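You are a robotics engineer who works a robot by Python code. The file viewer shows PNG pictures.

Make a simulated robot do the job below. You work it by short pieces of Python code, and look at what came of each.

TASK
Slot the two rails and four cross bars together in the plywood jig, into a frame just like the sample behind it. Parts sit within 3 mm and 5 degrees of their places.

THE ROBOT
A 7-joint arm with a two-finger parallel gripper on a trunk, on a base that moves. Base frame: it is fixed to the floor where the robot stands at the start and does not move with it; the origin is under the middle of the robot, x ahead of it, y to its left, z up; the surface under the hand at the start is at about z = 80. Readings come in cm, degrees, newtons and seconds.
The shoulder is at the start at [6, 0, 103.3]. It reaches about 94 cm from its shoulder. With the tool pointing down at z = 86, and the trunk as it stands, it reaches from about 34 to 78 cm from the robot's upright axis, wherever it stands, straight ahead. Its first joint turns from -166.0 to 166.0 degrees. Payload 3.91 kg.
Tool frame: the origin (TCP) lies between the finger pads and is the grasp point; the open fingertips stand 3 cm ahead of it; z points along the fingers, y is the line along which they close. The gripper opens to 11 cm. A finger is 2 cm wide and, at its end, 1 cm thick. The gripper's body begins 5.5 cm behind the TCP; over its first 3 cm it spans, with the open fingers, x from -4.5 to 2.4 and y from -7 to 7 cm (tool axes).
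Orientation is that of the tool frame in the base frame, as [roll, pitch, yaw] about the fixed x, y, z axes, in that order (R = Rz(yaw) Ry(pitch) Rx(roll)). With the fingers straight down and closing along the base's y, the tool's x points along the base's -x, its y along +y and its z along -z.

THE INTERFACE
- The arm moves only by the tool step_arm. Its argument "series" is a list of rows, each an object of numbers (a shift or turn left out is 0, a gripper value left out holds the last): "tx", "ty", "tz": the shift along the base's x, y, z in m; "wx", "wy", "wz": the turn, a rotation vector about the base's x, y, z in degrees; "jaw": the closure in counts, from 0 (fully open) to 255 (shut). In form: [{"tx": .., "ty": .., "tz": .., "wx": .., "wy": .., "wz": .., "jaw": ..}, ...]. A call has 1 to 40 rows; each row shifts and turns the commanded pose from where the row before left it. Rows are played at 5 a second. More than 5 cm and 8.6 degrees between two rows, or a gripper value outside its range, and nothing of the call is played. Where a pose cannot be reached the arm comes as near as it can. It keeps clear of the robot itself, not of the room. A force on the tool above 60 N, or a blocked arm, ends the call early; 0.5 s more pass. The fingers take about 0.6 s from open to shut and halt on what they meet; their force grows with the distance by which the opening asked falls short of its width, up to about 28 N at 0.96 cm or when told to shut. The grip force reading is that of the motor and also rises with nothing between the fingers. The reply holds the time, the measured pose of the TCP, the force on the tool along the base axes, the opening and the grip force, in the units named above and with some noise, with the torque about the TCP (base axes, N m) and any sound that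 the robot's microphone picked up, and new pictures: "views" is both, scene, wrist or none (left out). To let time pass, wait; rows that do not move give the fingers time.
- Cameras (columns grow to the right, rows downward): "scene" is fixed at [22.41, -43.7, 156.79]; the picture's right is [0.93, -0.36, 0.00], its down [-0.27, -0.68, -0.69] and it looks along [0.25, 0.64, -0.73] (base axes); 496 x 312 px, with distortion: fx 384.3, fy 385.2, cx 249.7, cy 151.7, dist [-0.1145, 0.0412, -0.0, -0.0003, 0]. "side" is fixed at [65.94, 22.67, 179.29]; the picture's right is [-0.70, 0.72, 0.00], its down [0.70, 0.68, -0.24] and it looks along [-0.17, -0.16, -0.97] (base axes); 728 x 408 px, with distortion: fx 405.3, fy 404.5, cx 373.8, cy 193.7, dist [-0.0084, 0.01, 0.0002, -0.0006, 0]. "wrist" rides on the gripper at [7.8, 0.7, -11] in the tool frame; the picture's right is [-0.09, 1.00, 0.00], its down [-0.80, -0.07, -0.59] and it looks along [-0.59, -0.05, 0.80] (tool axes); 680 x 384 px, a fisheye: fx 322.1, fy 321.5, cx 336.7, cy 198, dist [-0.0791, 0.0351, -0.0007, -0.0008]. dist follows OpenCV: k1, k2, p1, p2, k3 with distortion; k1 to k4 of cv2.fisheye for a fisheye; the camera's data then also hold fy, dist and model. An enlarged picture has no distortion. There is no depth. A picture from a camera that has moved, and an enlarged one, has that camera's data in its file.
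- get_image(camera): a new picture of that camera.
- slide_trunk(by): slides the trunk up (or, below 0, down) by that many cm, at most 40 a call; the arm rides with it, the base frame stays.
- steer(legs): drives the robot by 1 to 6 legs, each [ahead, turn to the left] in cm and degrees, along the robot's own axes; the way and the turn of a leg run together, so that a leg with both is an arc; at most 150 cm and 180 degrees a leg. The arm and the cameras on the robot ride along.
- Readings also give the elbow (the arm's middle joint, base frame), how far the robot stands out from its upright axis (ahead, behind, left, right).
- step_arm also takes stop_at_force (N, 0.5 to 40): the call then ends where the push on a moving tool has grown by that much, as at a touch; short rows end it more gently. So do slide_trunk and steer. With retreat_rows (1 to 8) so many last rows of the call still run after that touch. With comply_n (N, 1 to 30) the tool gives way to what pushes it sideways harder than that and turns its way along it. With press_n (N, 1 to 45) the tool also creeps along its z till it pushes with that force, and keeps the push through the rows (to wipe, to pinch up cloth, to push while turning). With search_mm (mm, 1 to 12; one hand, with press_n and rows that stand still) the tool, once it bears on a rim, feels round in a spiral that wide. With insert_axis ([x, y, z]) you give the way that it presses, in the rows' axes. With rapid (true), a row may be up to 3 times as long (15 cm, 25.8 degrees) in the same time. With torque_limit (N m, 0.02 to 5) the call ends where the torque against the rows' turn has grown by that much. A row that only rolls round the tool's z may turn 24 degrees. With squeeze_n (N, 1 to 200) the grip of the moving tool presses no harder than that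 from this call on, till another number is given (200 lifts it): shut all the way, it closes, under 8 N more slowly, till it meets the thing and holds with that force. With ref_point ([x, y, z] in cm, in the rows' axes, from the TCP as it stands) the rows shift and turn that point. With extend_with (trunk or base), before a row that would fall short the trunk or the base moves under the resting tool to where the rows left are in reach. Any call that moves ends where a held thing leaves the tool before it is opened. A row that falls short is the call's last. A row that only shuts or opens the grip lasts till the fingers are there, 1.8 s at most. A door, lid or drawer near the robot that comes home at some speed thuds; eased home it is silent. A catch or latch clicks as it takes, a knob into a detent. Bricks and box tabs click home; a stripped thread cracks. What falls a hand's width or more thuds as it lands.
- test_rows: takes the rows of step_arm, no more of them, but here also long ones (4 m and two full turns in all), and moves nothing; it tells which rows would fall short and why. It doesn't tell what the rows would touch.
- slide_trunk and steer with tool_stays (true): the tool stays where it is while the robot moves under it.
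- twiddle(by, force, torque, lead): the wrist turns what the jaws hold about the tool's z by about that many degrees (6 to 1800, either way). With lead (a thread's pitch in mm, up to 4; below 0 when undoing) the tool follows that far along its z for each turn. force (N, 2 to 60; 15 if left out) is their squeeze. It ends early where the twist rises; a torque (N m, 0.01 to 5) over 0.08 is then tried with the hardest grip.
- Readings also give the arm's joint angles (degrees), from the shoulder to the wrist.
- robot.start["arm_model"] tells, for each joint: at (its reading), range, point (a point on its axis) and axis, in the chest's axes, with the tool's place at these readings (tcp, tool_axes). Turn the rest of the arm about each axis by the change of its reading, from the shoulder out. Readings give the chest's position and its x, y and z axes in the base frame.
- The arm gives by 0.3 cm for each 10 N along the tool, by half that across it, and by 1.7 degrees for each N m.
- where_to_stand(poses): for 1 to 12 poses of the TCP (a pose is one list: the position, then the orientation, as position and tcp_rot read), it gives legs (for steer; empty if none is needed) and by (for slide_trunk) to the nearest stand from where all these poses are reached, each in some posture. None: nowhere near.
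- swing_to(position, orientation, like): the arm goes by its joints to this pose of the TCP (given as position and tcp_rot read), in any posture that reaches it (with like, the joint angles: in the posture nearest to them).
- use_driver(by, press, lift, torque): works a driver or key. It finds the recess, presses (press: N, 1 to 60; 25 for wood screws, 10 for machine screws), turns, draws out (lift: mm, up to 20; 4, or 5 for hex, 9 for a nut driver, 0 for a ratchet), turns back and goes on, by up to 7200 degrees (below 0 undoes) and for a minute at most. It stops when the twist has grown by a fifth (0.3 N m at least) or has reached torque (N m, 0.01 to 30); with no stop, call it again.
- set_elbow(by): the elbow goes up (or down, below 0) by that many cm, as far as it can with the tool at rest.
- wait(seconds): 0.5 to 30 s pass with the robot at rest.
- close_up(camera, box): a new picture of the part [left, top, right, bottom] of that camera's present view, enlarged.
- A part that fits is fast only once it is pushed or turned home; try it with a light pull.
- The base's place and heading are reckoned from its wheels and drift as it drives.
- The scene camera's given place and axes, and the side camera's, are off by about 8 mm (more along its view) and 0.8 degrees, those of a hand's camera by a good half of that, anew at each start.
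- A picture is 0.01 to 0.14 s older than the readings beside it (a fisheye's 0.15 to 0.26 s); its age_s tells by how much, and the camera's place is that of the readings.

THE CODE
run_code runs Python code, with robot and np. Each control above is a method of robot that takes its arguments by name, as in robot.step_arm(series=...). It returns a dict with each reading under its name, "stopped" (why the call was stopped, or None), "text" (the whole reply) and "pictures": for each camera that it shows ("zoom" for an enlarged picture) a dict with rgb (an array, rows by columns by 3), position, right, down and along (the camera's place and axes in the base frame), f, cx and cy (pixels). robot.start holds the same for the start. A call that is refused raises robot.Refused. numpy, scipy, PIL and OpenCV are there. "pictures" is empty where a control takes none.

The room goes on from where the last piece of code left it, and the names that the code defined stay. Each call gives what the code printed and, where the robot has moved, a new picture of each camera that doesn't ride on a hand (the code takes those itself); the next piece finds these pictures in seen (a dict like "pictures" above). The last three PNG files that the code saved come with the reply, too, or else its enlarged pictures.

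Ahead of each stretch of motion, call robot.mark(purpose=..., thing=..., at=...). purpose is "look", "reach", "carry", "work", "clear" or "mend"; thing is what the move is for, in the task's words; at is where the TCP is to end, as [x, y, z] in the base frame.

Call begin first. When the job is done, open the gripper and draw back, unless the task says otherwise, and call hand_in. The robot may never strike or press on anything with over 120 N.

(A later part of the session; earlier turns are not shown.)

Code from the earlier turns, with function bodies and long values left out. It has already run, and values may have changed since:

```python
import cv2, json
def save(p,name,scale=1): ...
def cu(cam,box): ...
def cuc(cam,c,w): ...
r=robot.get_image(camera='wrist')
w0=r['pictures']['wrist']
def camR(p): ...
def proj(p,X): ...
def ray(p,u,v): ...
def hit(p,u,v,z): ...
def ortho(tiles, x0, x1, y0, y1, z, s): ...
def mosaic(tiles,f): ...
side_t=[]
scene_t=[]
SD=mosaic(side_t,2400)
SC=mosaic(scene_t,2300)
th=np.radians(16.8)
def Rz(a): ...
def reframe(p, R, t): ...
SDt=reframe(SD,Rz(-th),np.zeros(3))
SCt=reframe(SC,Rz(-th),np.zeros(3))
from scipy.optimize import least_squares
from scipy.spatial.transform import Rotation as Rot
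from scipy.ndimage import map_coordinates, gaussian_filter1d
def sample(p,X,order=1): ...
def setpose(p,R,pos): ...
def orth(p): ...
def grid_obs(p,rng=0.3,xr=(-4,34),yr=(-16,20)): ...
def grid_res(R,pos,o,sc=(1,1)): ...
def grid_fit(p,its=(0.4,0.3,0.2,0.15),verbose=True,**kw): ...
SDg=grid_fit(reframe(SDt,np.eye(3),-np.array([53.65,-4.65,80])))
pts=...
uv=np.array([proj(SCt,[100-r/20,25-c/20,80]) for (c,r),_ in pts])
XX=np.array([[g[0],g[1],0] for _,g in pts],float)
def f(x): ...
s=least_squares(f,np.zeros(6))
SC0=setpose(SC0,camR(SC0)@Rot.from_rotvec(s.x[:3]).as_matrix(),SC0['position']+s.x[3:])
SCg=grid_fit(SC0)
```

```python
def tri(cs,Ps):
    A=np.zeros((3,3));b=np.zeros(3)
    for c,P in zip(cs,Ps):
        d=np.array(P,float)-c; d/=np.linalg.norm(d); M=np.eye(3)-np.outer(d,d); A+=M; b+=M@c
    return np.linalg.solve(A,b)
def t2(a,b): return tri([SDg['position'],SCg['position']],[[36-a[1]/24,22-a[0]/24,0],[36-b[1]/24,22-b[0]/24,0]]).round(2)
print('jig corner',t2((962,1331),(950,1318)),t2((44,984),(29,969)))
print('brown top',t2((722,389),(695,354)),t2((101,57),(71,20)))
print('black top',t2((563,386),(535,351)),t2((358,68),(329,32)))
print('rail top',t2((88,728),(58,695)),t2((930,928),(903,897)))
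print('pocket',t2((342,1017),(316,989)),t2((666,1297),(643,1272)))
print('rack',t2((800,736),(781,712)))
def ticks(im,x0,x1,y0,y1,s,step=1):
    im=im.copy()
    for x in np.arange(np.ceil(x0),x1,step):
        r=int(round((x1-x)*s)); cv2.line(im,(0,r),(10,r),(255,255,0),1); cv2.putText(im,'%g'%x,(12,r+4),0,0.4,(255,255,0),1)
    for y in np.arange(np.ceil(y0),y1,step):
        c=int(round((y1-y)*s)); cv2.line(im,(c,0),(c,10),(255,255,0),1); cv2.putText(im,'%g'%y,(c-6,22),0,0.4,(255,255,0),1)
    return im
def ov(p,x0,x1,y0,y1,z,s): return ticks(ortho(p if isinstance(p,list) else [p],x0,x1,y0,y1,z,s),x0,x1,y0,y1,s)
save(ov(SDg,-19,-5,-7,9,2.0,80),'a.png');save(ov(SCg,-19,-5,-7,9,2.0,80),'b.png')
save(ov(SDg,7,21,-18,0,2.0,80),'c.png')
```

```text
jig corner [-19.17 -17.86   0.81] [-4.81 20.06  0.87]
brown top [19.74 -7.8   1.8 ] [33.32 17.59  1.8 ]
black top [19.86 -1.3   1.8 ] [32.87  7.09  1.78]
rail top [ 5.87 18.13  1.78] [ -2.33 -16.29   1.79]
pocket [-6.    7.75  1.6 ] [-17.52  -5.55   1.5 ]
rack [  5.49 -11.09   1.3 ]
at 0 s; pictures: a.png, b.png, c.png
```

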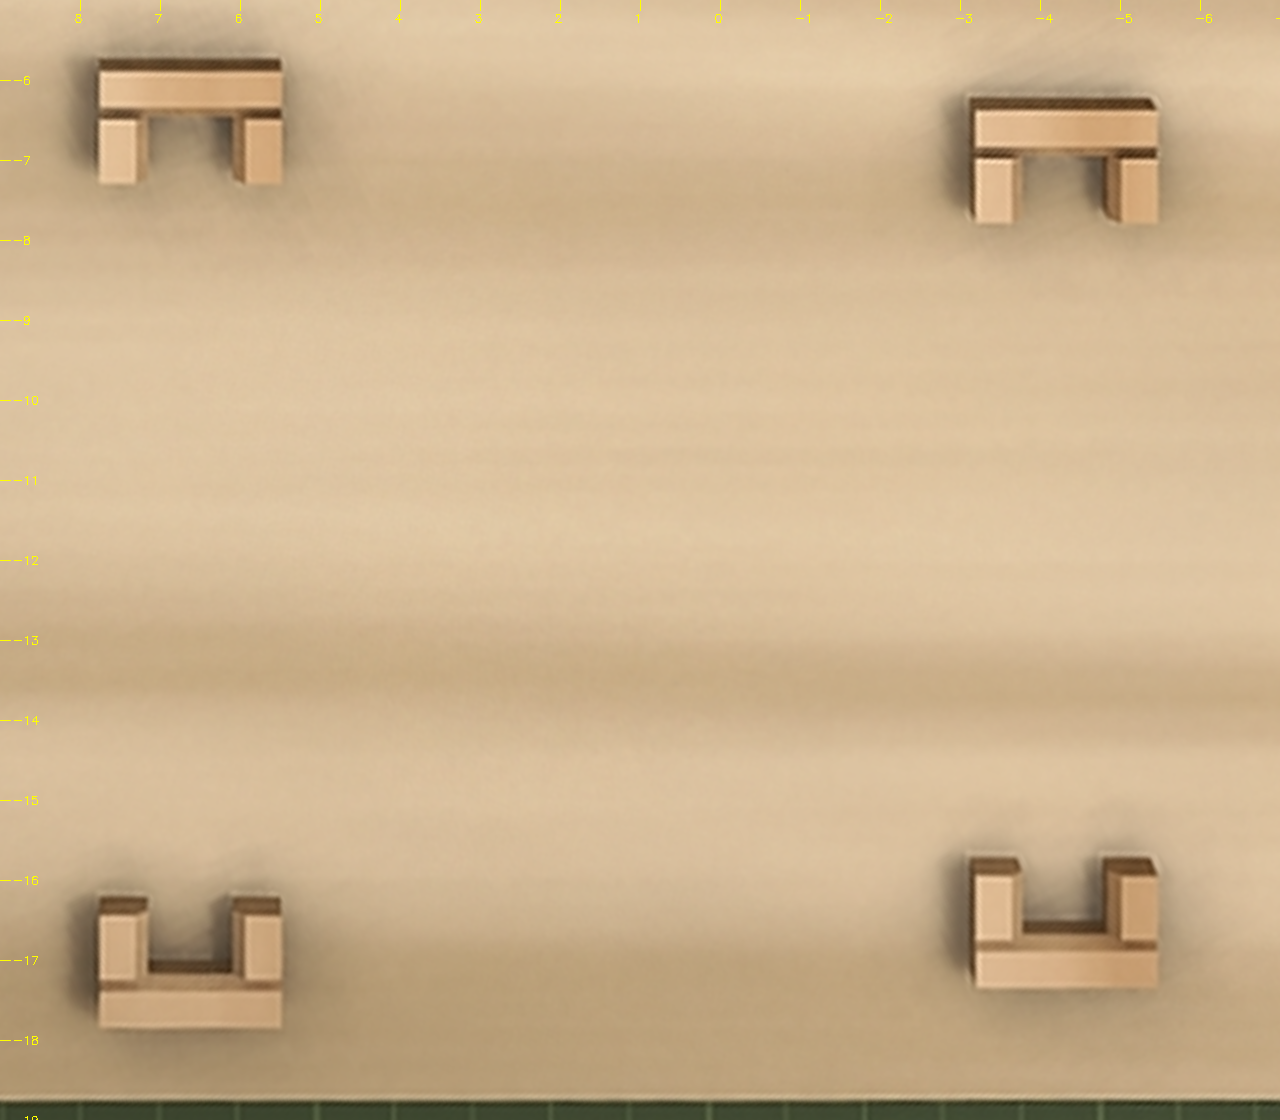

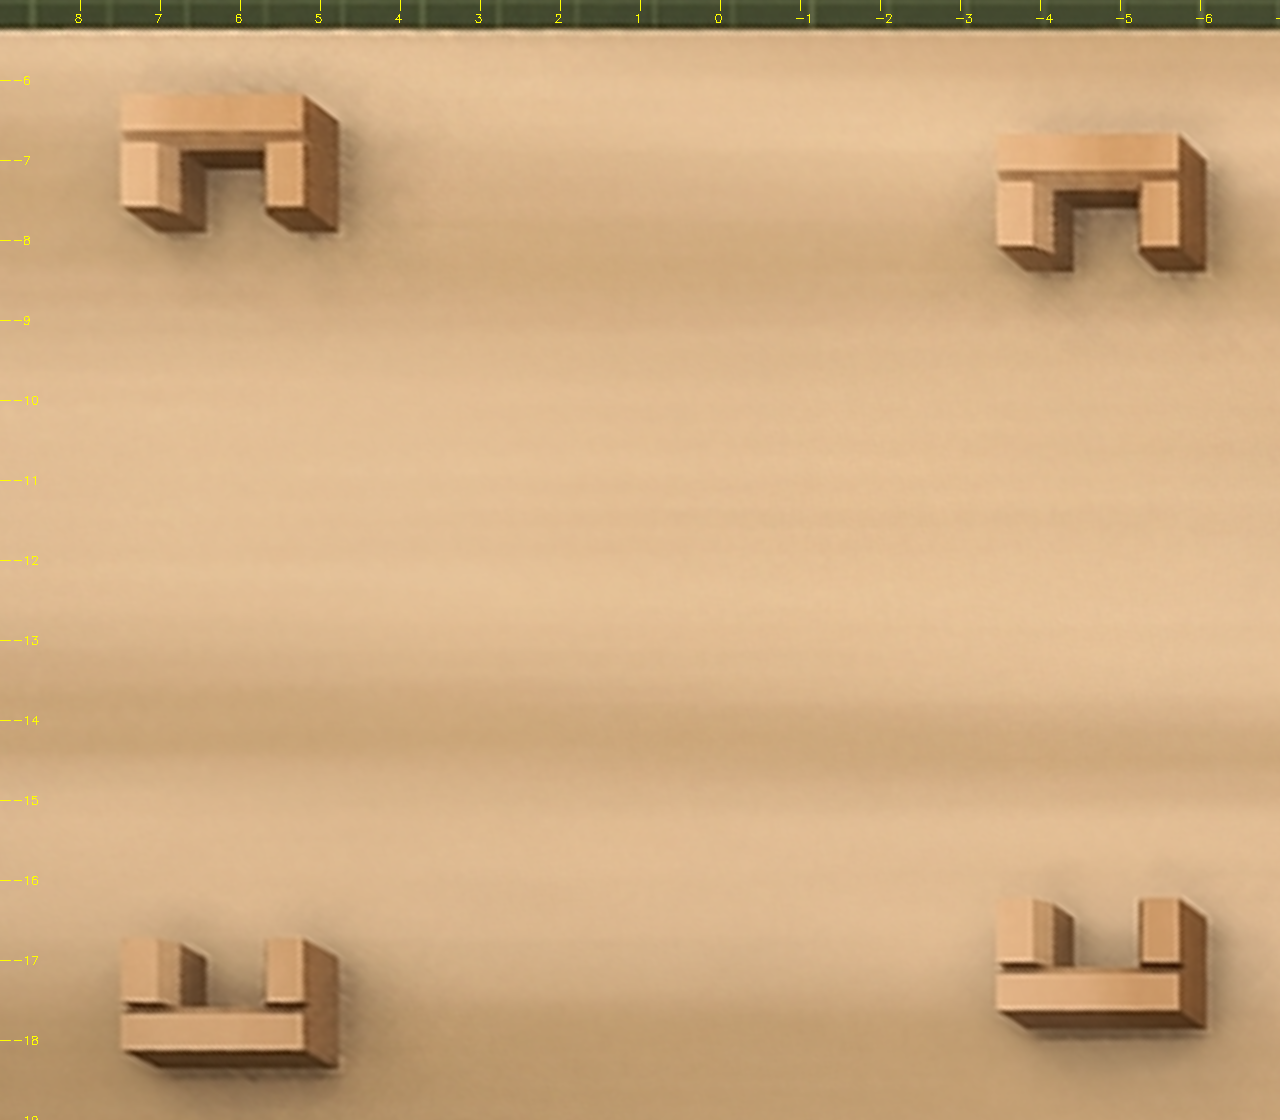

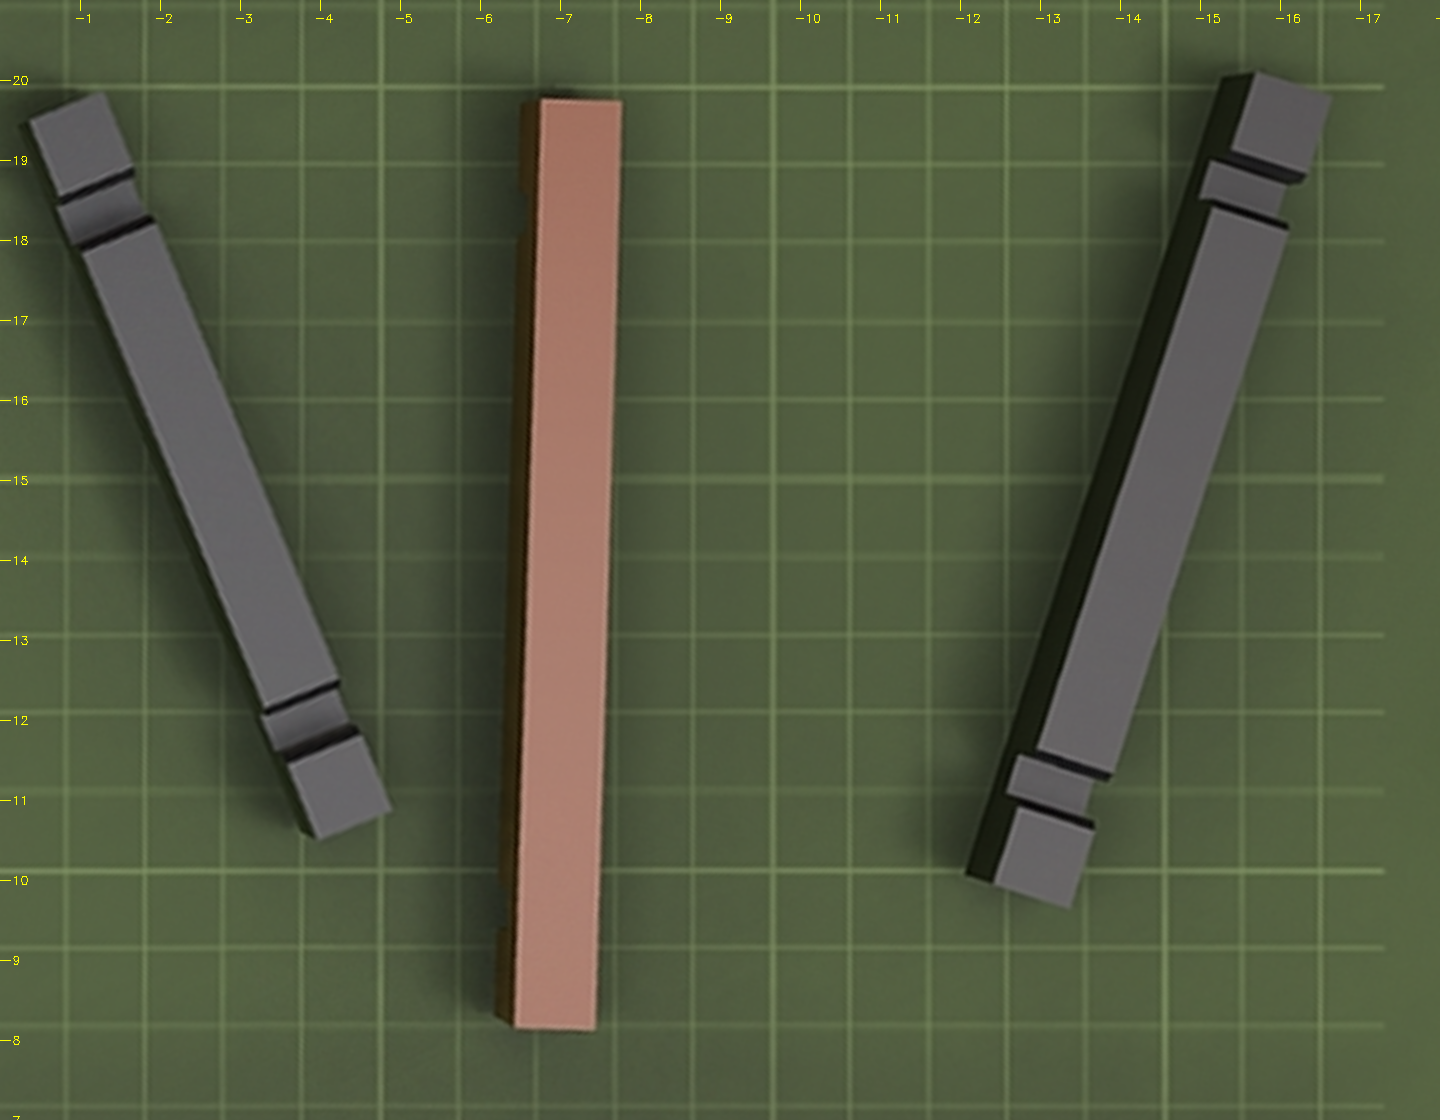

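```python
fa=cuc('side',(512,170),122); fb=cuc('scene',(187,62),100)
save(fa,'a.png',2); save(fb,'b.png',2.5)
wt=[]
for cy in (45,115,185,250):
    for cx in (190,300,410,510): wt.append(cuc('wrist',(cx,cy),150))
print([(t['f'],t['cx'],t['cy'],t['rgb'].shape) for t in wt]); print({k:v for k,v in wt[0].items() if k!='rgb'});print({k:v for k,v in wt[5].items() if k!='rgb'})
W0=mosaic(wt,1200); print(W0['rgb'].shape); save(W0,'c.png',0.6)
```

```text
[(816.6, 875.4, 877.4, (680, 680, 3)), (1175.3, 513.4, 1003.8, (680, 680, 3)), (1102.1, 6.7, 983.4, (680, 680, 3)), (700.4, -234.5, 832.2, (680, 680, 3)), (960.9, 899.6, 657.3, (680, 680, 3)), (1309.9, 512.5, 711.7, (680, 680, 3)), (1237.4, 7.0, 703.4, (680, 680, 3)), (840.9, -268.7, 635.5, (680, 680, 3)), (1051.9, 919.1, 394.6, (680, 680, 3)), (1384.9, 512.2, 400.2, (680, 680, 3)), (1314.4, 6.9, 399.8, (680, 680, 3)), (931.5, -296.0, 391.6, (680, 680, 3)), (1008.7, 909.2, 130.5, (680, 680, 3)), (1350.5, 512.1, 102.7, (680, 680, 3)), (1279.0, 6.7, 106.2, (680, 680, 3)), (888.0, -282.2, 142.7, (680, 680, 3))]
{'position': array([ 27.4 ,  21.98, 125.07]), 'right': array([ 9.000e-02,  9.959e-01, -4.000e-04]), 'down': array([ 0.8012, -0.0721,  0.5941]), 'along': array([ 0.5916, -0.0538, -0.8044]), 'f': 816.6, 'cx': 875.4, 'cy': 877.4, 'age_s': 0.178}
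{'position': array([ 27.4 ,  21.98, 125.07]), 'right': array([ 9.000e-02,  9.959e-01, -4.000e-04]), 'down': array([ 0.8012, -0.0721,  0.5941]), 'along': array([ 0.5916, -0.0538, -0.8044]), 'f': 1309.9, 'cx': 512.5, 'cy': 711.7, 'age_s': 0.178}
(2151, 2853, 3)
at 0 s; pictures: a.png, b.png, c.png
```

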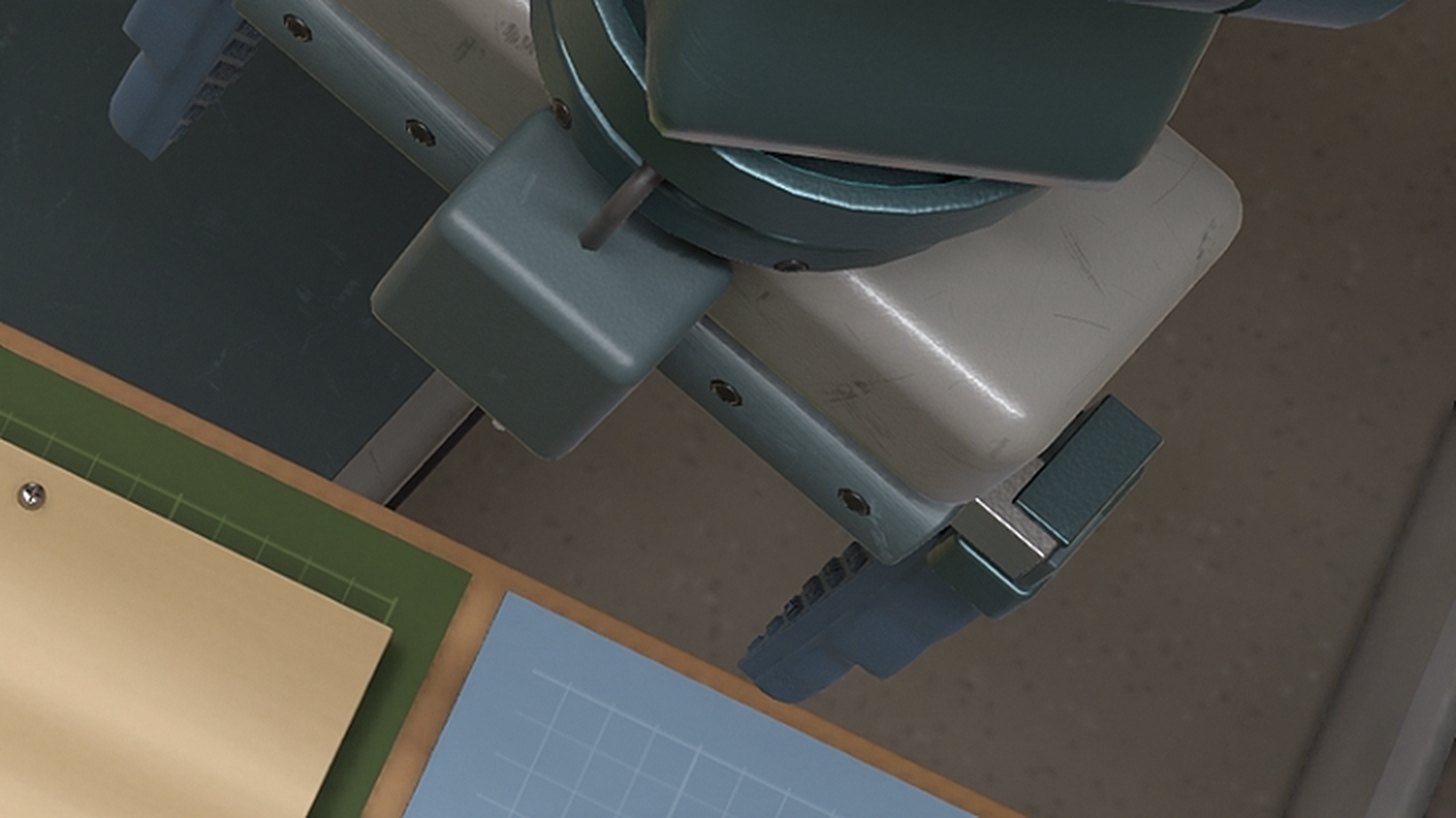

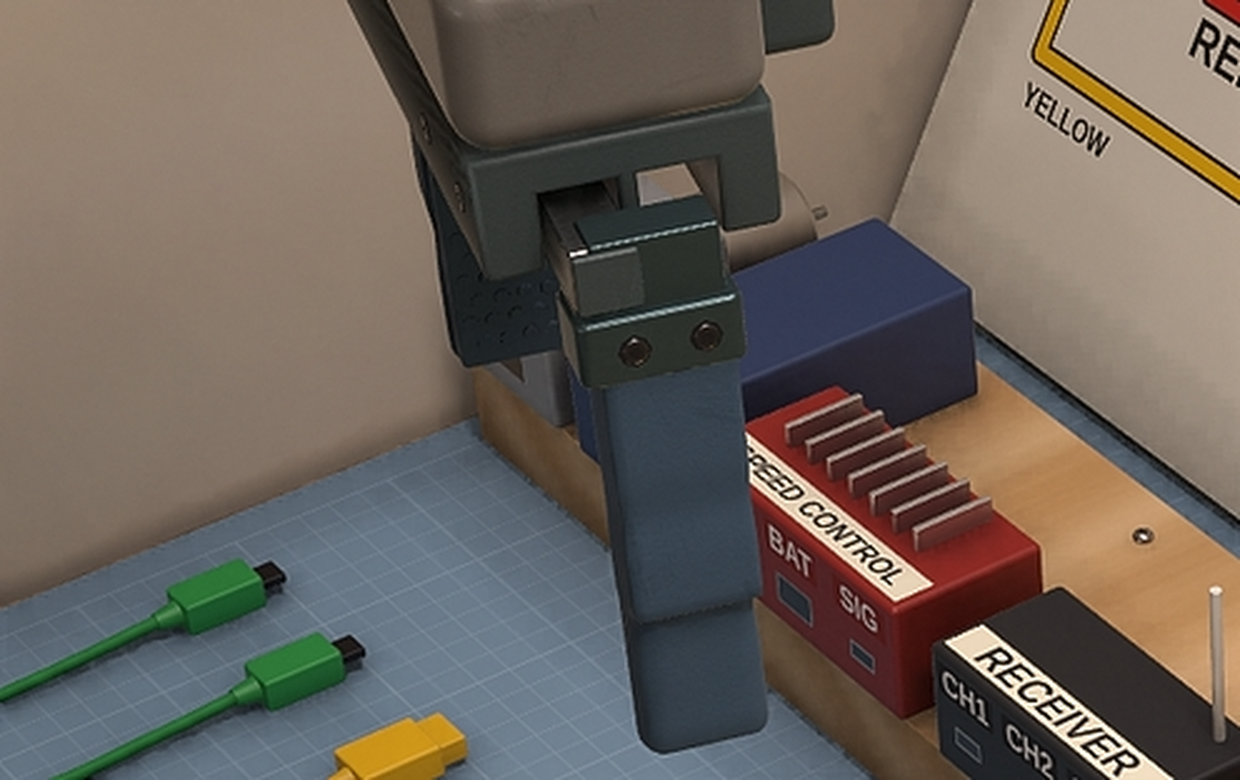

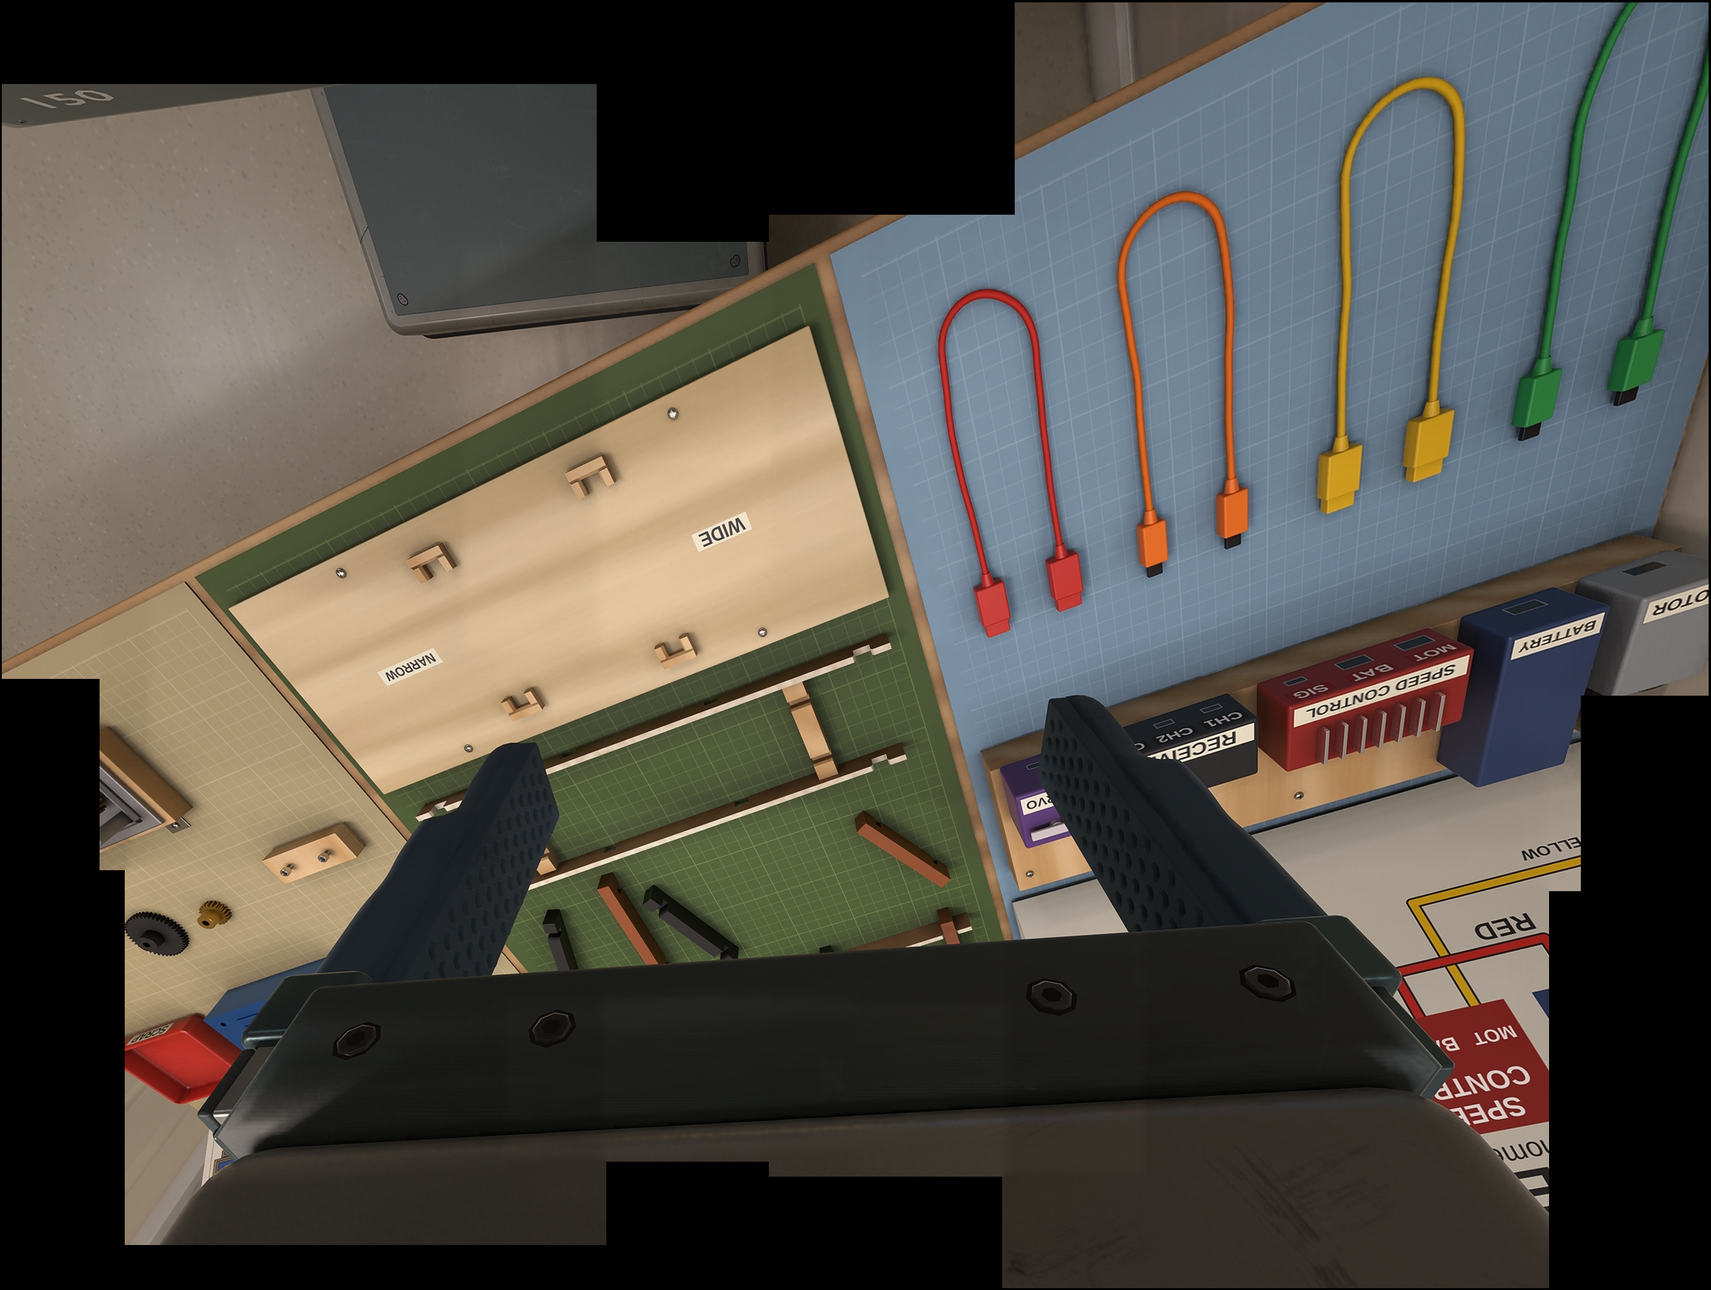

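```python
def pnp(p,XX,uv):
    p=orth(p)
    def f(x):
        q=setpose(p,camR(p)@Rot.from_rotvec(x[:3]).as_matrix(),p['position']+x[3:]); return (proj(q,XX)-uv).ravel()
    s=least_squares(f,np.zeros(6)); print('pnp',np.abs(s.fun).max().round(2))
    return setpose(p,camR(p)@Rot.from_rotvec(s.x[:3]).as_matrix(),p['position']+s.x[3:])
RG=Rz(np.radians(17.0)); tG=np.array([51.5,11.15,80.0])   # base = RG@g+tG
def toG(p): return reframe(p,RG.T,-RG.T@tG)
W0g=pnp(toG(W0),np.array([[-19.17,-17.86,.83],[-4.81,20.06,.83],[-19.17,20.06,.83],[-4.81,-17.86,.83]]),np.array([[229,608],[888,596],[809,326],[383,793]])/0.6)
W0g=grid_fit(W0g,xr=(-21,34))
b=orth(W0); R=camR(b).T@camR(W0g); t=b['position']-R@W0g['position']; print(Rot.from_matrix(R).as_euler('xyz',degrees=True),t)
def asG(t,ref): return setpose(t,camR(ref),ref['position'])
fag=asG(fa,SDg); fbg=asG(fb,SCg)
def triuv(obs):
    X=tri([p['position'] for p,_ in obs],[p['position']+ray(p,*uv) for p,uv in obs]); return X,[np.round(proj(p,X)-uv,1) for p,uv in obs]
# far inner tip corners
A,e=triuv([(fag,(152/2,160/2)),(W0g,(559/.6,812/.6))]);print(A,e)
B,e=triuv([(fag,(738/2,666/2)),(W0g,(1040/.6,772/.6))]);print(B,e,np.linalg.norm(A-B))
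C,e=triuv([(fbg,(460/2.5,366/2.5)),(W0g,(1050/.6,699/.6))]);print(C,e)
def pose(r): return np.array(r['position'],float),Rot.from_euler('xyz',r['tcp_rot'],degrees=True).as_matrix()
P0,R0=pose(robot.start)
print(robot.start['position'],robot.start['tcp_rot'])
for X in(A,B,C): print(R0.T@(R@X+t-P0))
print(robot.get_image(camera='wrist').keys())
```

```text
pnp 1.15
1081 mad 0.0061 [-19.94  18.26  45.53]
[-0.18739959  0.05096447 16.52123777] [51.71216941  9.989186   79.58694498]
[-13.13662855  10.17927263  31.16217535] [array([-0.1, -0.2]), array([0.6, 0. ])]
[-9.9623411  20.95970159 31.10502973] [array([0.1, 0.1]), array([-0.3,  0.1])] 11.23819446585531
[-11.82595167  21.41640458  31.29075546] [array([ 0.3, -0.3]), array([-0.3, -1.5])]
[35.12, 21.43, 114.25] [-180.0, 0.0, 180.0]
[-1.10078961 -5.31193304  3.52266736]
[-1.07837577  5.9258356   3.61789608]
[0.8381817  5.83435389 3.43200749]
dict_keys(['stopped', 'text', 'taken', 'pictures'])
at 0 s; pictures: none, as the robot has not moved
```

```python
thG=np.radians(16.48); RG=Rz(thG); tcpG=np.array([-12.47,15.84,34.15]); tG=P0-RG@tcpG; print(tG)
Rt=RG.T@R0; HE_R=camR(W0g)@Rt; HE_t=Rt.T@(W0g['position']-tcpG); print(HE_R.round(4),HE_t)
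def edge(p,X,n,t,w=0.25,a=0.1,ds=0.01):
    s=np.arange(-w-.05,w+.051,ds); aa=np.linspace(-a,a,7)
    S=sample(p,X+s[:,None,None]*n+aa[None,:,None]*t).mean(1)
    g=np.linalg.norm(gaussian_filter1d(S,2,axis=0,order=1),axis=1); i=np.where(abs(s)<=w,g,0).argmax()
    d=0.5*(g[i-1]-g[i+1])/(g[i-1]-2*g[i]+g[i+1]-1e-9); return s[i]+np.clip(d,-1,1)*ds,g[i]
def fit_rect(p,c,ang,L,Wd,z,w=0.25,m=2.3):
    c=np.array([c[0],c[1],z],float); ang=np.radians(ang)
    for it in range(4):
        t=np.array([np.cos(ang),np.sin(ang),0]); n=np.array([-t[1],t[0],0]); ss=np.linspace(-L/2+m,L/2-m,25); ww=min(w,Wd*.45) if it<2 else .08
        e1=np.array([edge(p,c+s*t+n*Wd/2,n,t,ww)[0] for s in ss]); e2=np.array([edge(p,c+s*t-n*Wd/2,n,t,ww)[0] for s in ss])
        k=least_squares(lambda k:k[0]*ss+k[1]-(e1+e2)/2,[0,0],loss='soft_l1',f_scale=.01).x
        c=c+n*k[1]; ang+=k[0]; t=np.array([np.cos(ang),np.sin(ang),0])
        f1=edge(p,c+t*L/2,t,n,w,Wd*.25)[0]; f2=edge(p,c-t*L/2,t,n,w,Wd*.25)[0]; c=c+t*(f1+f2)/2
    return dict(c=c.round(3),ang=round(np.degrees(ang),2),L=round(L+f1-f2,3),W=round(Wd+np.median(e1-e2),3))
def g24(u,v,z=1.8):
    P=np.array([36-v/24,22-u/24,0]); c=SDg['position']; return (c+(P-c)*(c[2]-z)/c[2])[:2]
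init={'blackS':((552,391),(640,611),1),'blackL':((927,384),(848,633),1),'brownL':((710,389),(702,673),1),'brownS':((90,440),(202,622),1),
 'railF':((88,733),(959,724),.4),'railN':((59,926),(930,933),.4),
 's_brL':((113,57),(113,342),1),'s_bkL':((370,68),(370,330),1),'s_bkS':((639,80),(639,318),1),'s_brS':((895,92),(895,306),1),'s_rF':((69,89),(939,128),.4),'s_rN':((69,309),(939,270),.4)}
parts={}
for k,(a,b,wd) in init.items():
    a=g24(*a);b=g24(*b); d=a-b
    parts[k]=fit_rect(SDg,(a+b)/2,np.degrees(np.arctan2(d[1],d[0])),np.linalg.norm(d),wd,1.8,m=2.3 if wd==1 else 3); print(k,parts[k])
# vertical-plane views of the rails from the scene camera
def plane(p,O,e1,e2,a0,a1,b0,b1,s):
    A,B=np.meshgrid(a0+np.arange(int((a1-a0)*s))/s,b1-np.arange(int((b1-b0)*s))/s)
    uv=proj(p,np.array(O)+A[...,None]*np.array(e1)+B[...,None]*np.array(e2)).astype(np.float32)
    im=cv2.remap(p['rgb'],uv[...,0],uv[...,1],cv2.INTER_CUBIC)
    for a in np.arange(np.ceil(a0*2)/2,a1,.5):
        c=int(round((a-a0)*s)); cv2.line(im,(c,0),(c,10),(255,255,0),1); cv2.putText(im,'%g'%a,(c-10,22),0,0.35,(255,255,0),1)
    for b in np.arange(np.ceil(b0*2)/2,b1,.5):
        r=int(round((b1-b)*s)); cv2.line(im,(0,r),(8,r),(255,255,0),1)
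    return im
rows=[]
for k in('railF','railN'):
    q=parts[k]; a=np.radians(q['ang']); t=np.array([np.cos(a),np.sin(a),0]); n=np.array([-t[1],t[0],0]); O=q['c']*[1,1,0]+n*.2
    rows.append(np.hstack([plane(SCg,O,-t,[0,0,1],a0,a1,-.3,2.3,100) for a0,a1 in((-18.2,-14.5),(-7,-4),(4,7),(14.5,18.2))]))
q=parts['brownL']; a=np.radians(q['ang']); t=np.array([np.cos(a),np.sin(a),0]); n=np.array([-t[1],t[0],0])
rows.append(plane(SCg,q['c']*[1,1,0]-n*.5,t,[0,0,1],-6.7,6.8,-.3,2.3,100)[:,:rows[0].shape[1]])
q=parts['blackL']; a=np.radians(q['ang']); t=np.array([np.cos(a),np.sin(a),0]); n=np.array([-t[1],t[0],0])
rows.append(plane(SCg,q['c']*[1,1,0]-n*.5,t,[0,0,1],-6.7,6.8,-.3,2.3,100)[:,:rows[0].shape[1]])
save((255*(np.vstack(rows)/255)**.7).astype(np.uint8),'a.png')
save(ov(SDg,-19,-5,-7,9,1.55,80),'b.png');save(ov(SCg,-19,-5,-7,9,1.55,80),'c.png')
```

```text
[51.57121892  9.77822348 80.1       ]
[[-0.0907  0.9959 -0.0029]
 [-0.8012 -0.0747 -0.5938]
 [-0.5915 -0.0515  0.8046]] [  7.84888882   0.20236756 -11.37530645]
blackS {'c': array([15.182, -2.648,  1.8  ]), 'ang': np.float64(21.84), 'L': np.float64(9.721), 'W': np.float64(1.007)}
blackL {'c': array([ 14.879, -14.577,   1.8  ]), 'ang': np.float64(-17.98), 'L': np.float64(10.715), 'W': np.float64(1.01)}
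brownL {'c': array([13.944, -7.128,  1.8  ]), 'ang': np.float64(-1.68), 'L': np.float64(11.643), 'W': np.float64(1.017)}
brownS {'c': array([13.947, 15.78 ,  1.8  ]), 'ang': np.float64(31.42), 'L': np.float64(8.757), 'W': np.float64(1.014)}
railF {'c': array([5.861, 0.333, 1.8  ]), 'ang': np.float64(90.52), 'L': np.float64(35.618), 'W': np.float64(0.411)}
railN {'c': array([-2.356,  1.518,  1.8  ]), 'ang': np.float64(89.55), 'L': np.float64(35.613), 'W': np.float64(0.411)}
s_brL {'c': array([27.514, 17.117,  1.8  ]), 'ang': np.float64(-0.0), 'L': np.float64(11.655), 'W': np.float64(1.013)}
s_bkL {'c': array([27.514,  6.62 ,  1.8  ]), 'ang': np.float64(-0.02), 'L': np.float64(10.707), 'W': np.float64(1.001)}
s_bkS {'c': array([27.52 , -4.382,  1.8  ]), 'ang': np.float64(-0.01), 'L': np.float64(9.711), 'W': np.float64(1.008)}
s_brS {'c': array([ 27.519, -14.879,   1.8  ]), 'ang': np.float64(-0.01), 'L': np.float64(8.776), 'W': np.float64(1.013)}
s_rF {'c': array([31.22 ,  1.119,  1.8  ]), 'ang': np.float64(87.43), 'L': np.float64(35.612), 'W': np.float64(0.411)}
s_rN {'c': array([23.82 ,  1.121,  1.8  ]), 'ang': np.float64(92.59), 'L': np.float64(35.607), 'W': np.float64(0.412)}
at 0 s; pictures: a.png, b.png, c.png
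```

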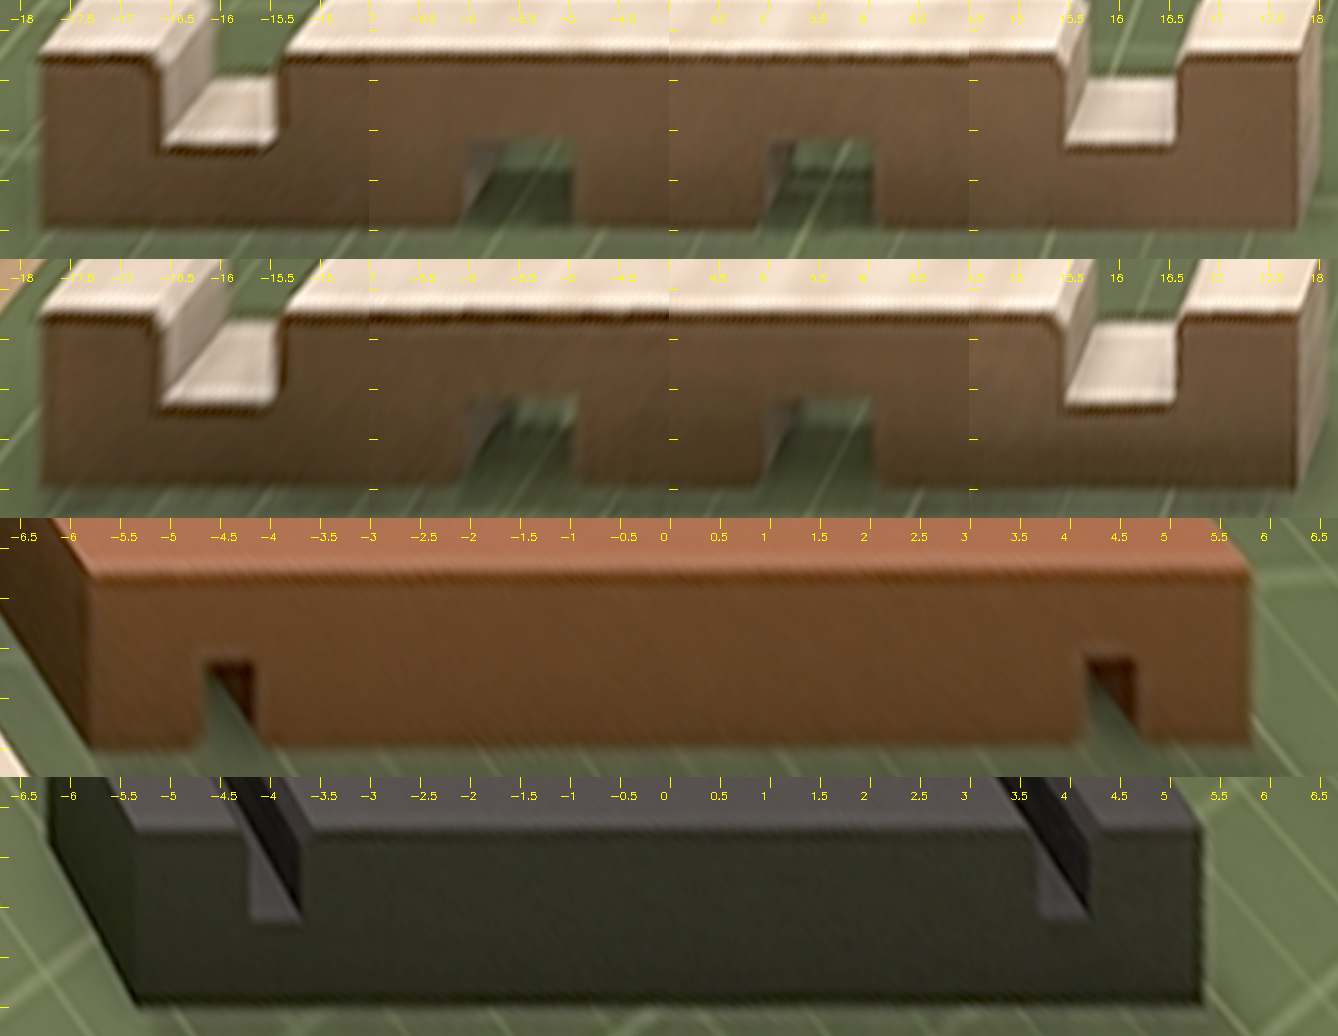

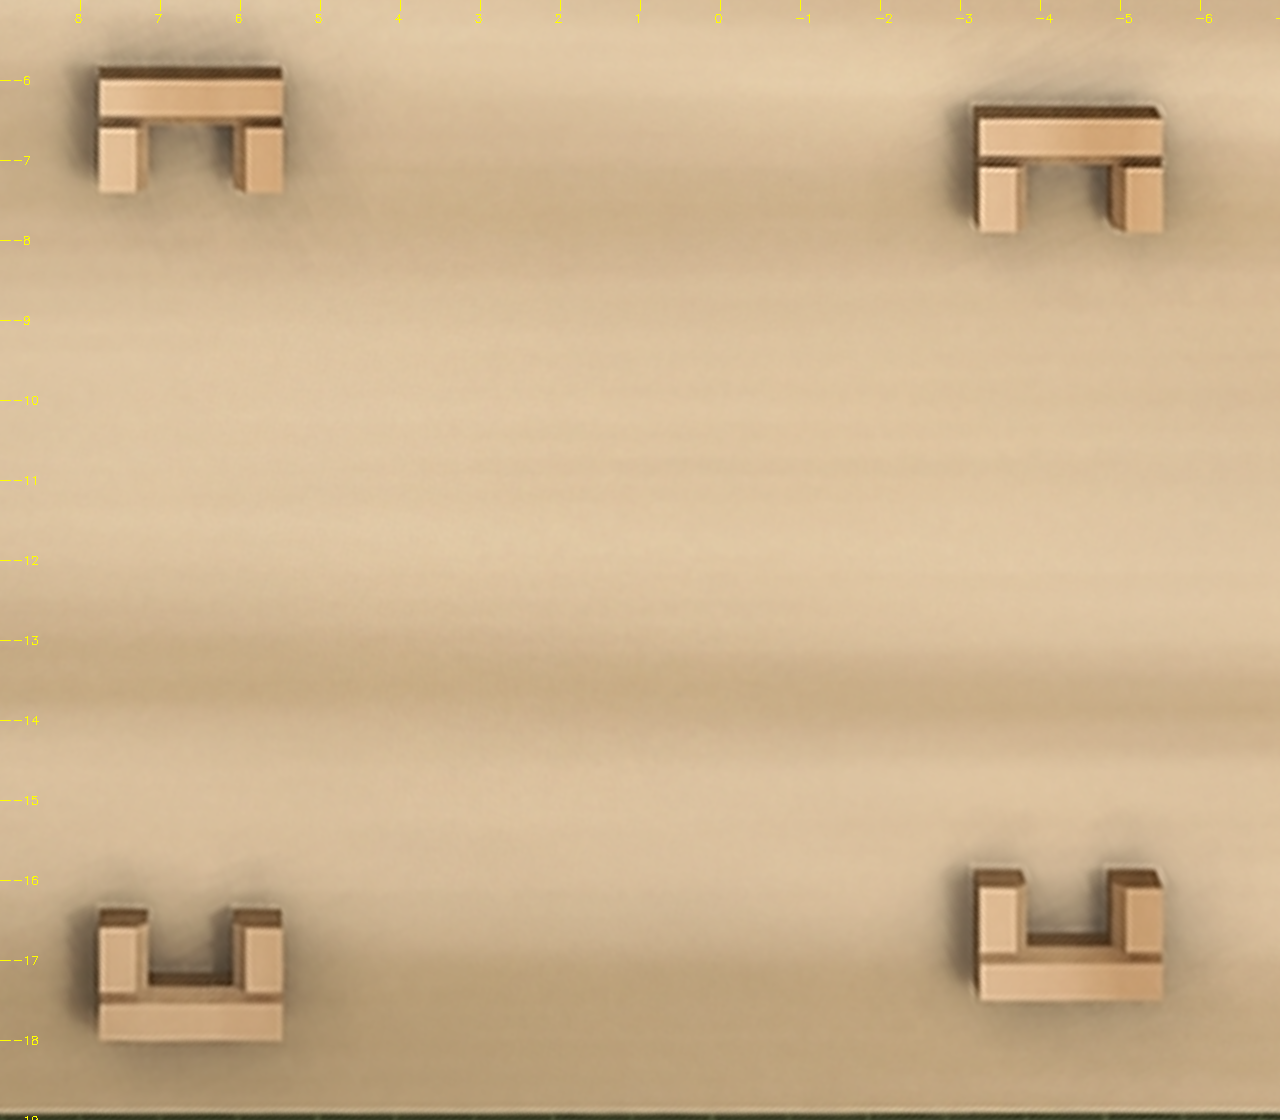

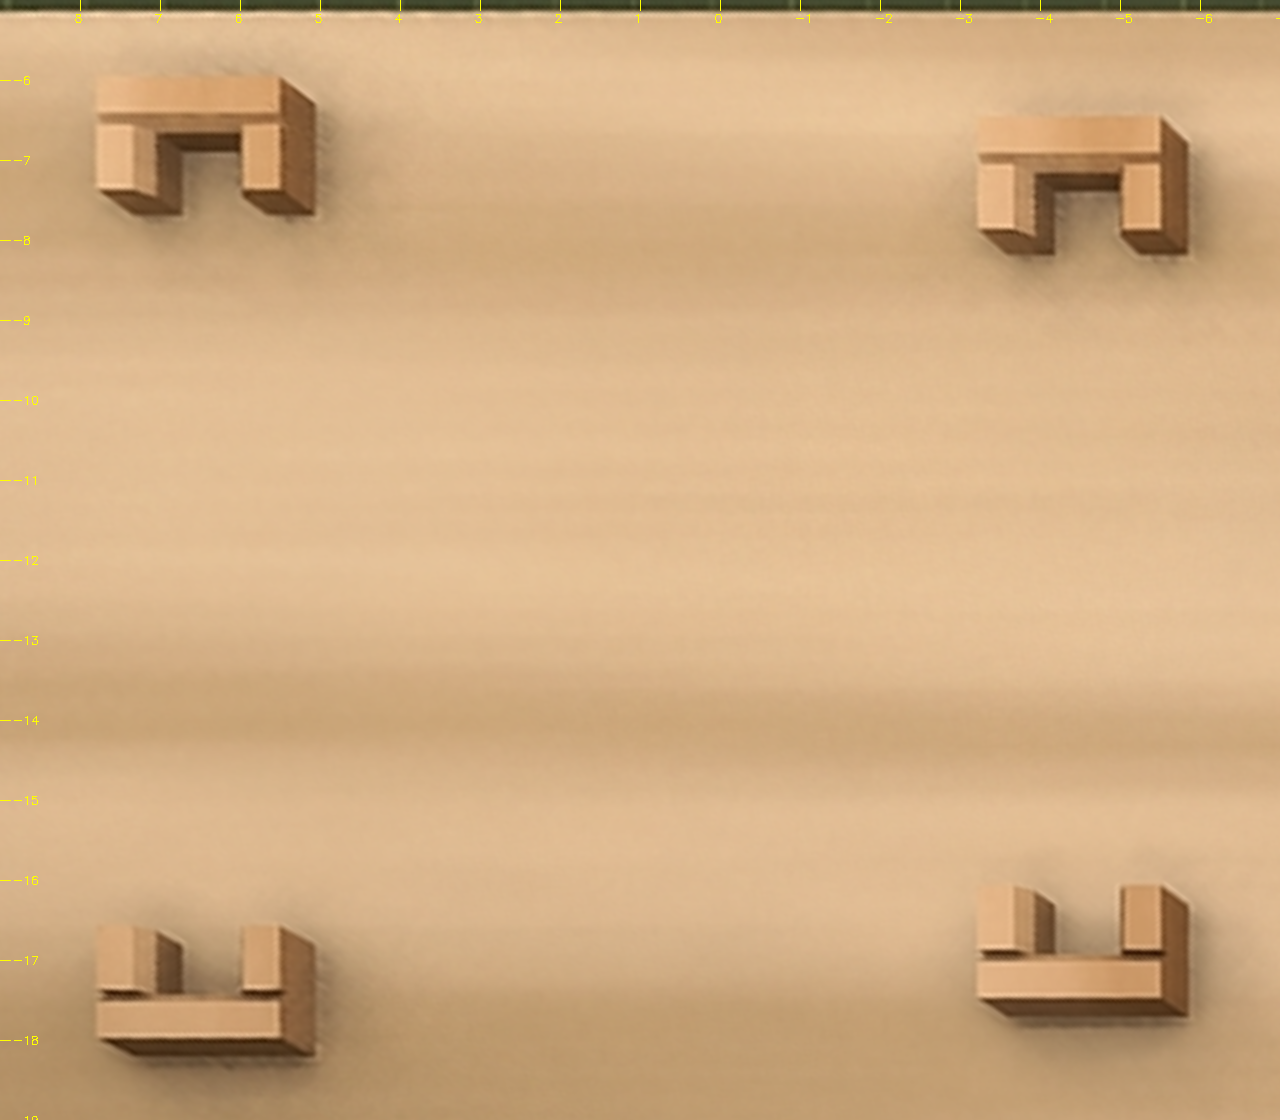

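```python
# jig top height by matching both fixed views
for z in(0.8,0.85,0.9,0.95,1.0):
    o=[]
    for (y0,y1) in((9.5,14.5),(-12.6,-7.2)):
        a=ortho([SDg],-13.2,-10.8,y0,y1,z,50).astype(np.float32).mean(2); b=ortho([SCg],-13.2,-10.8,y0,y1,z,50).astype(np.float32).mean(2); o.append(np.corrcoef(a.ravel(),b.ravel())[0,1])
    print(z,np.round(o,3))
D=np.diag([-1.,1,-1])
def Rtool(a): return Rz(np.radians(a))@D
def g2b(g): return RG@np.array(g,float)+tG
def b2g(b): return RG.T@(np.array(b,float)-tG)
last=robot.start; log=[]
def cur():
    P,R=pose(last); return b2g(P),RG.T@R
def jaw_of(w): return float(np.clip(255*(1-w/11),0,255))
def curve(pts,rad):
    pts=[np.array(p,float) for p in pts]; out=[pts[0]]
    for i in range(1,len(pts)-1):
        a,b,c=pts[i-1:i+2]; la=np.linalg.norm(a-b); lc=np.linalg.norm(c-b); r=rad[i-1] if np.ndim(rad) else rad
        p=b+(a-b)/la*min(r,la*(1 if i==1 else .5)); q=b+(c-b)/lc*min(r,lc*(1 if i==len(pts)-2 else .5))
        for t in np.linspace(0,1,20): out.append((1-t)**2*p+2*t*(1-t)*b+t*t*q)
    out.append(pts[-1]); return np.array(out)
def plan(pts,Rend,width=None,v=4.0,rad=4,rot=(0,1),jw=(0,.6),start=None,acc=1.0,wmax=7.5):
    p0,R0=start or cur(); C=curve([p0]+list(pts),rad); s=np.r_[0,np.cumsum(np.linalg.norm(np.diff(C,axis=0),axis=1))]; L=s[-1]
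    rv=Rot.from_matrix(Rend@R0.T).as_rotvec()
    n=1
    while True:
        k=np.arange(n)+.5; w=np.minimum(np.minimum(k,n-k)*acc,v); u=np.r_[0,np.cumsum(w)]/w.sum()
        fr=np.clip((u-rot[0])/(rot[1]-rot[0]),0,1)
        if w.sum()>=L and np.diff(fr).max()*np.degrees(np.linalg.norm(rv))<=wmax: break
        n+=1
    P=np.stack([np.interp(u*L,s,C[:,i]) for i in range(3)],1); rows=[]; w0=last['gripper_width']
    for i in range(n):
        d=RG@(P[i+1]-P[i])/100; r=np.degrees(RG@rv)*(fr[i+1]-fr[i])
        row=dict(tx=d[0],ty=d[1],tz=d[2],wx=r[0],wy=r[1],wz=r[2])
        if width is not None and u[i+1]>=jw[0]: row['jaw']=jaw_of(w0+(width-w0)*np.clip((u[i+1]-jw[0])/(jw[1]-jw[0]),0,1))
        rows.append({k:float(x) for k,x in row.items()})
    return rows
def show(r):
    P,R=pose(r); e=Rot.from_matrix(RG.T@R@D).as_euler('xyz',degrees=True)
    print('t',r['time_s'],'G',b2g(P).round(3),e.round(2),'F',(RG.T@np.array(r['contact_force'])).round(1),'M',(RG.T@np.array(r['moment'])).round(2),'w',r['gripper_width'],r['grip_force'],r['stopped'],r['robot x, y, heading'],r['chest position'])
def run(rows,**kw):
    global last
    last=robot.step_arm(series=rows,**kw); log.append(last); show(last); return last
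JX,JY=-11.99,1.12
T={'blackL':((JX,JY+5.5),0),'blackS':((JX,JY-5.5),0),'railN':((JX-3.7,JY),-90+2.58),'railF':((JX+3.7,JY),-90-2.58),'brownL':((JX,JY+16),0),'brownS':((JX,JY-16),0)}
for k in('railF','railN'): parts[k]['ang']-=180
ps=[]
for k,(c,a) in T.items():
    for g,aa in(([*parts[k]['c'][:2],3.35],parts[k]['ang']),([*c,4.25],a)):
        ps.append([*map(float,g2b(g)),*map(float,Rot.from_matrix(RG@Rtool(aa)).as_euler('xyz',degrees=True))])
print(robot.where_to_stand(poses=ps)['text'])
q=parts['blackL']; rows=plan([[*q['c'][:2],14],[*q['c'][:2],6.3]],Rtool(q['ang']),3.2,rad=7)
print(len(rows)); print(robot.test_rows(series=rows)['text'])
```

```text
0.8 [0.121 0.242]
0.85 [0.578 0.638]
0.9 [0.947 0.957]
0.95 [0.901 0.845]
1.0 [0.491 0.416]
legs: [[0.0, -45.0], [10.61, 0.0], [0.0, 45.0]]
by: -10.0
17
every row is in reach
at 0 s; pictures: scene, side
```

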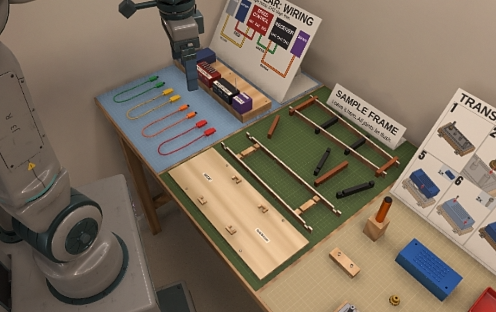

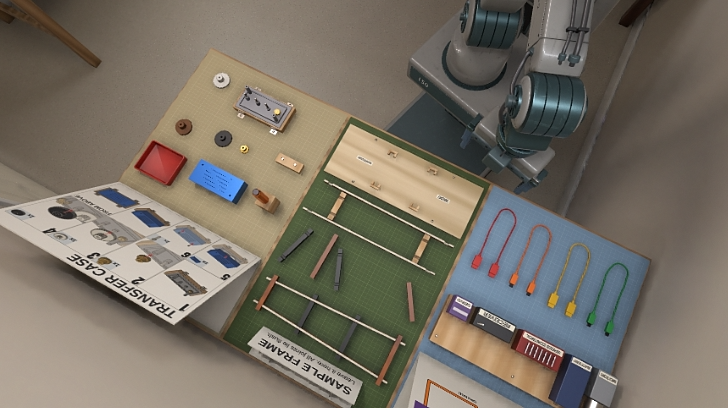

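```python
JZ=0.92
def longrows(seq):
    p,R=cur(); rows=[]
    for g,a in seq:
        d=RG@(np.array(g)-p)/100; r=np.degrees(RG@Rot.from_matrix(Rtool(a)@R.T).as_rotvec()); p=np.array(g);R=Rtool(a)
        rows.append(dict(zip(('tx','ty','tz','wx','wy','wz'),map(float,[*d,*r]))))
    return rows
for i,(k,(c,a)) in enumerate(T.items()):
    q=parts[k]; seq=[([*q['c'][:2],10],q['ang']),([*q['c'][:2],3.3],q['ang']),([*q['c'][:2],10],q['ang']),([*c,10],a),([*c,4.0],a)]
    print(k,robot.test_rows(series=longrows(seq))['text'],'|',[robot.where_to_stand(poses=[p])['text'].replace('\n',' ') for p in ps[2*i:2*i+2]])
```

```text
blackL every row is in reach | ['legs: [[0.0, -45.0], [10.61, 0.0], [0.0, 45.0]] by: 0.0', 'legs: [] by: 0.0']
blackS every row is in reach | ['legs: [[0.0, -45.0], [10.61, 0.0], [0.0, 45.0]] by: 0.0', 'legs: [] by: 0.0']
railN every row is in reach | ['legs: [] by: 0.0', 'legs: [] by: 0.0']
railF every row is in reach | ['legs: [] by: 0.0', 'legs: [] by: 0.0']
brownL every row is in reach | ['legs: [[0.0, -45.0], [10.61, 0.0], [0.0, 45.0]] by: 0.0', 'legs: [] by: 0.0']
brownS every row is in reach | ['legs: [[0.0, -90.0], [-7.5, 0.0], [0.0, 90.0]] by: 0.0', 'legs: [] by: 0.0']
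at 0 s; pictures: scene, side
```

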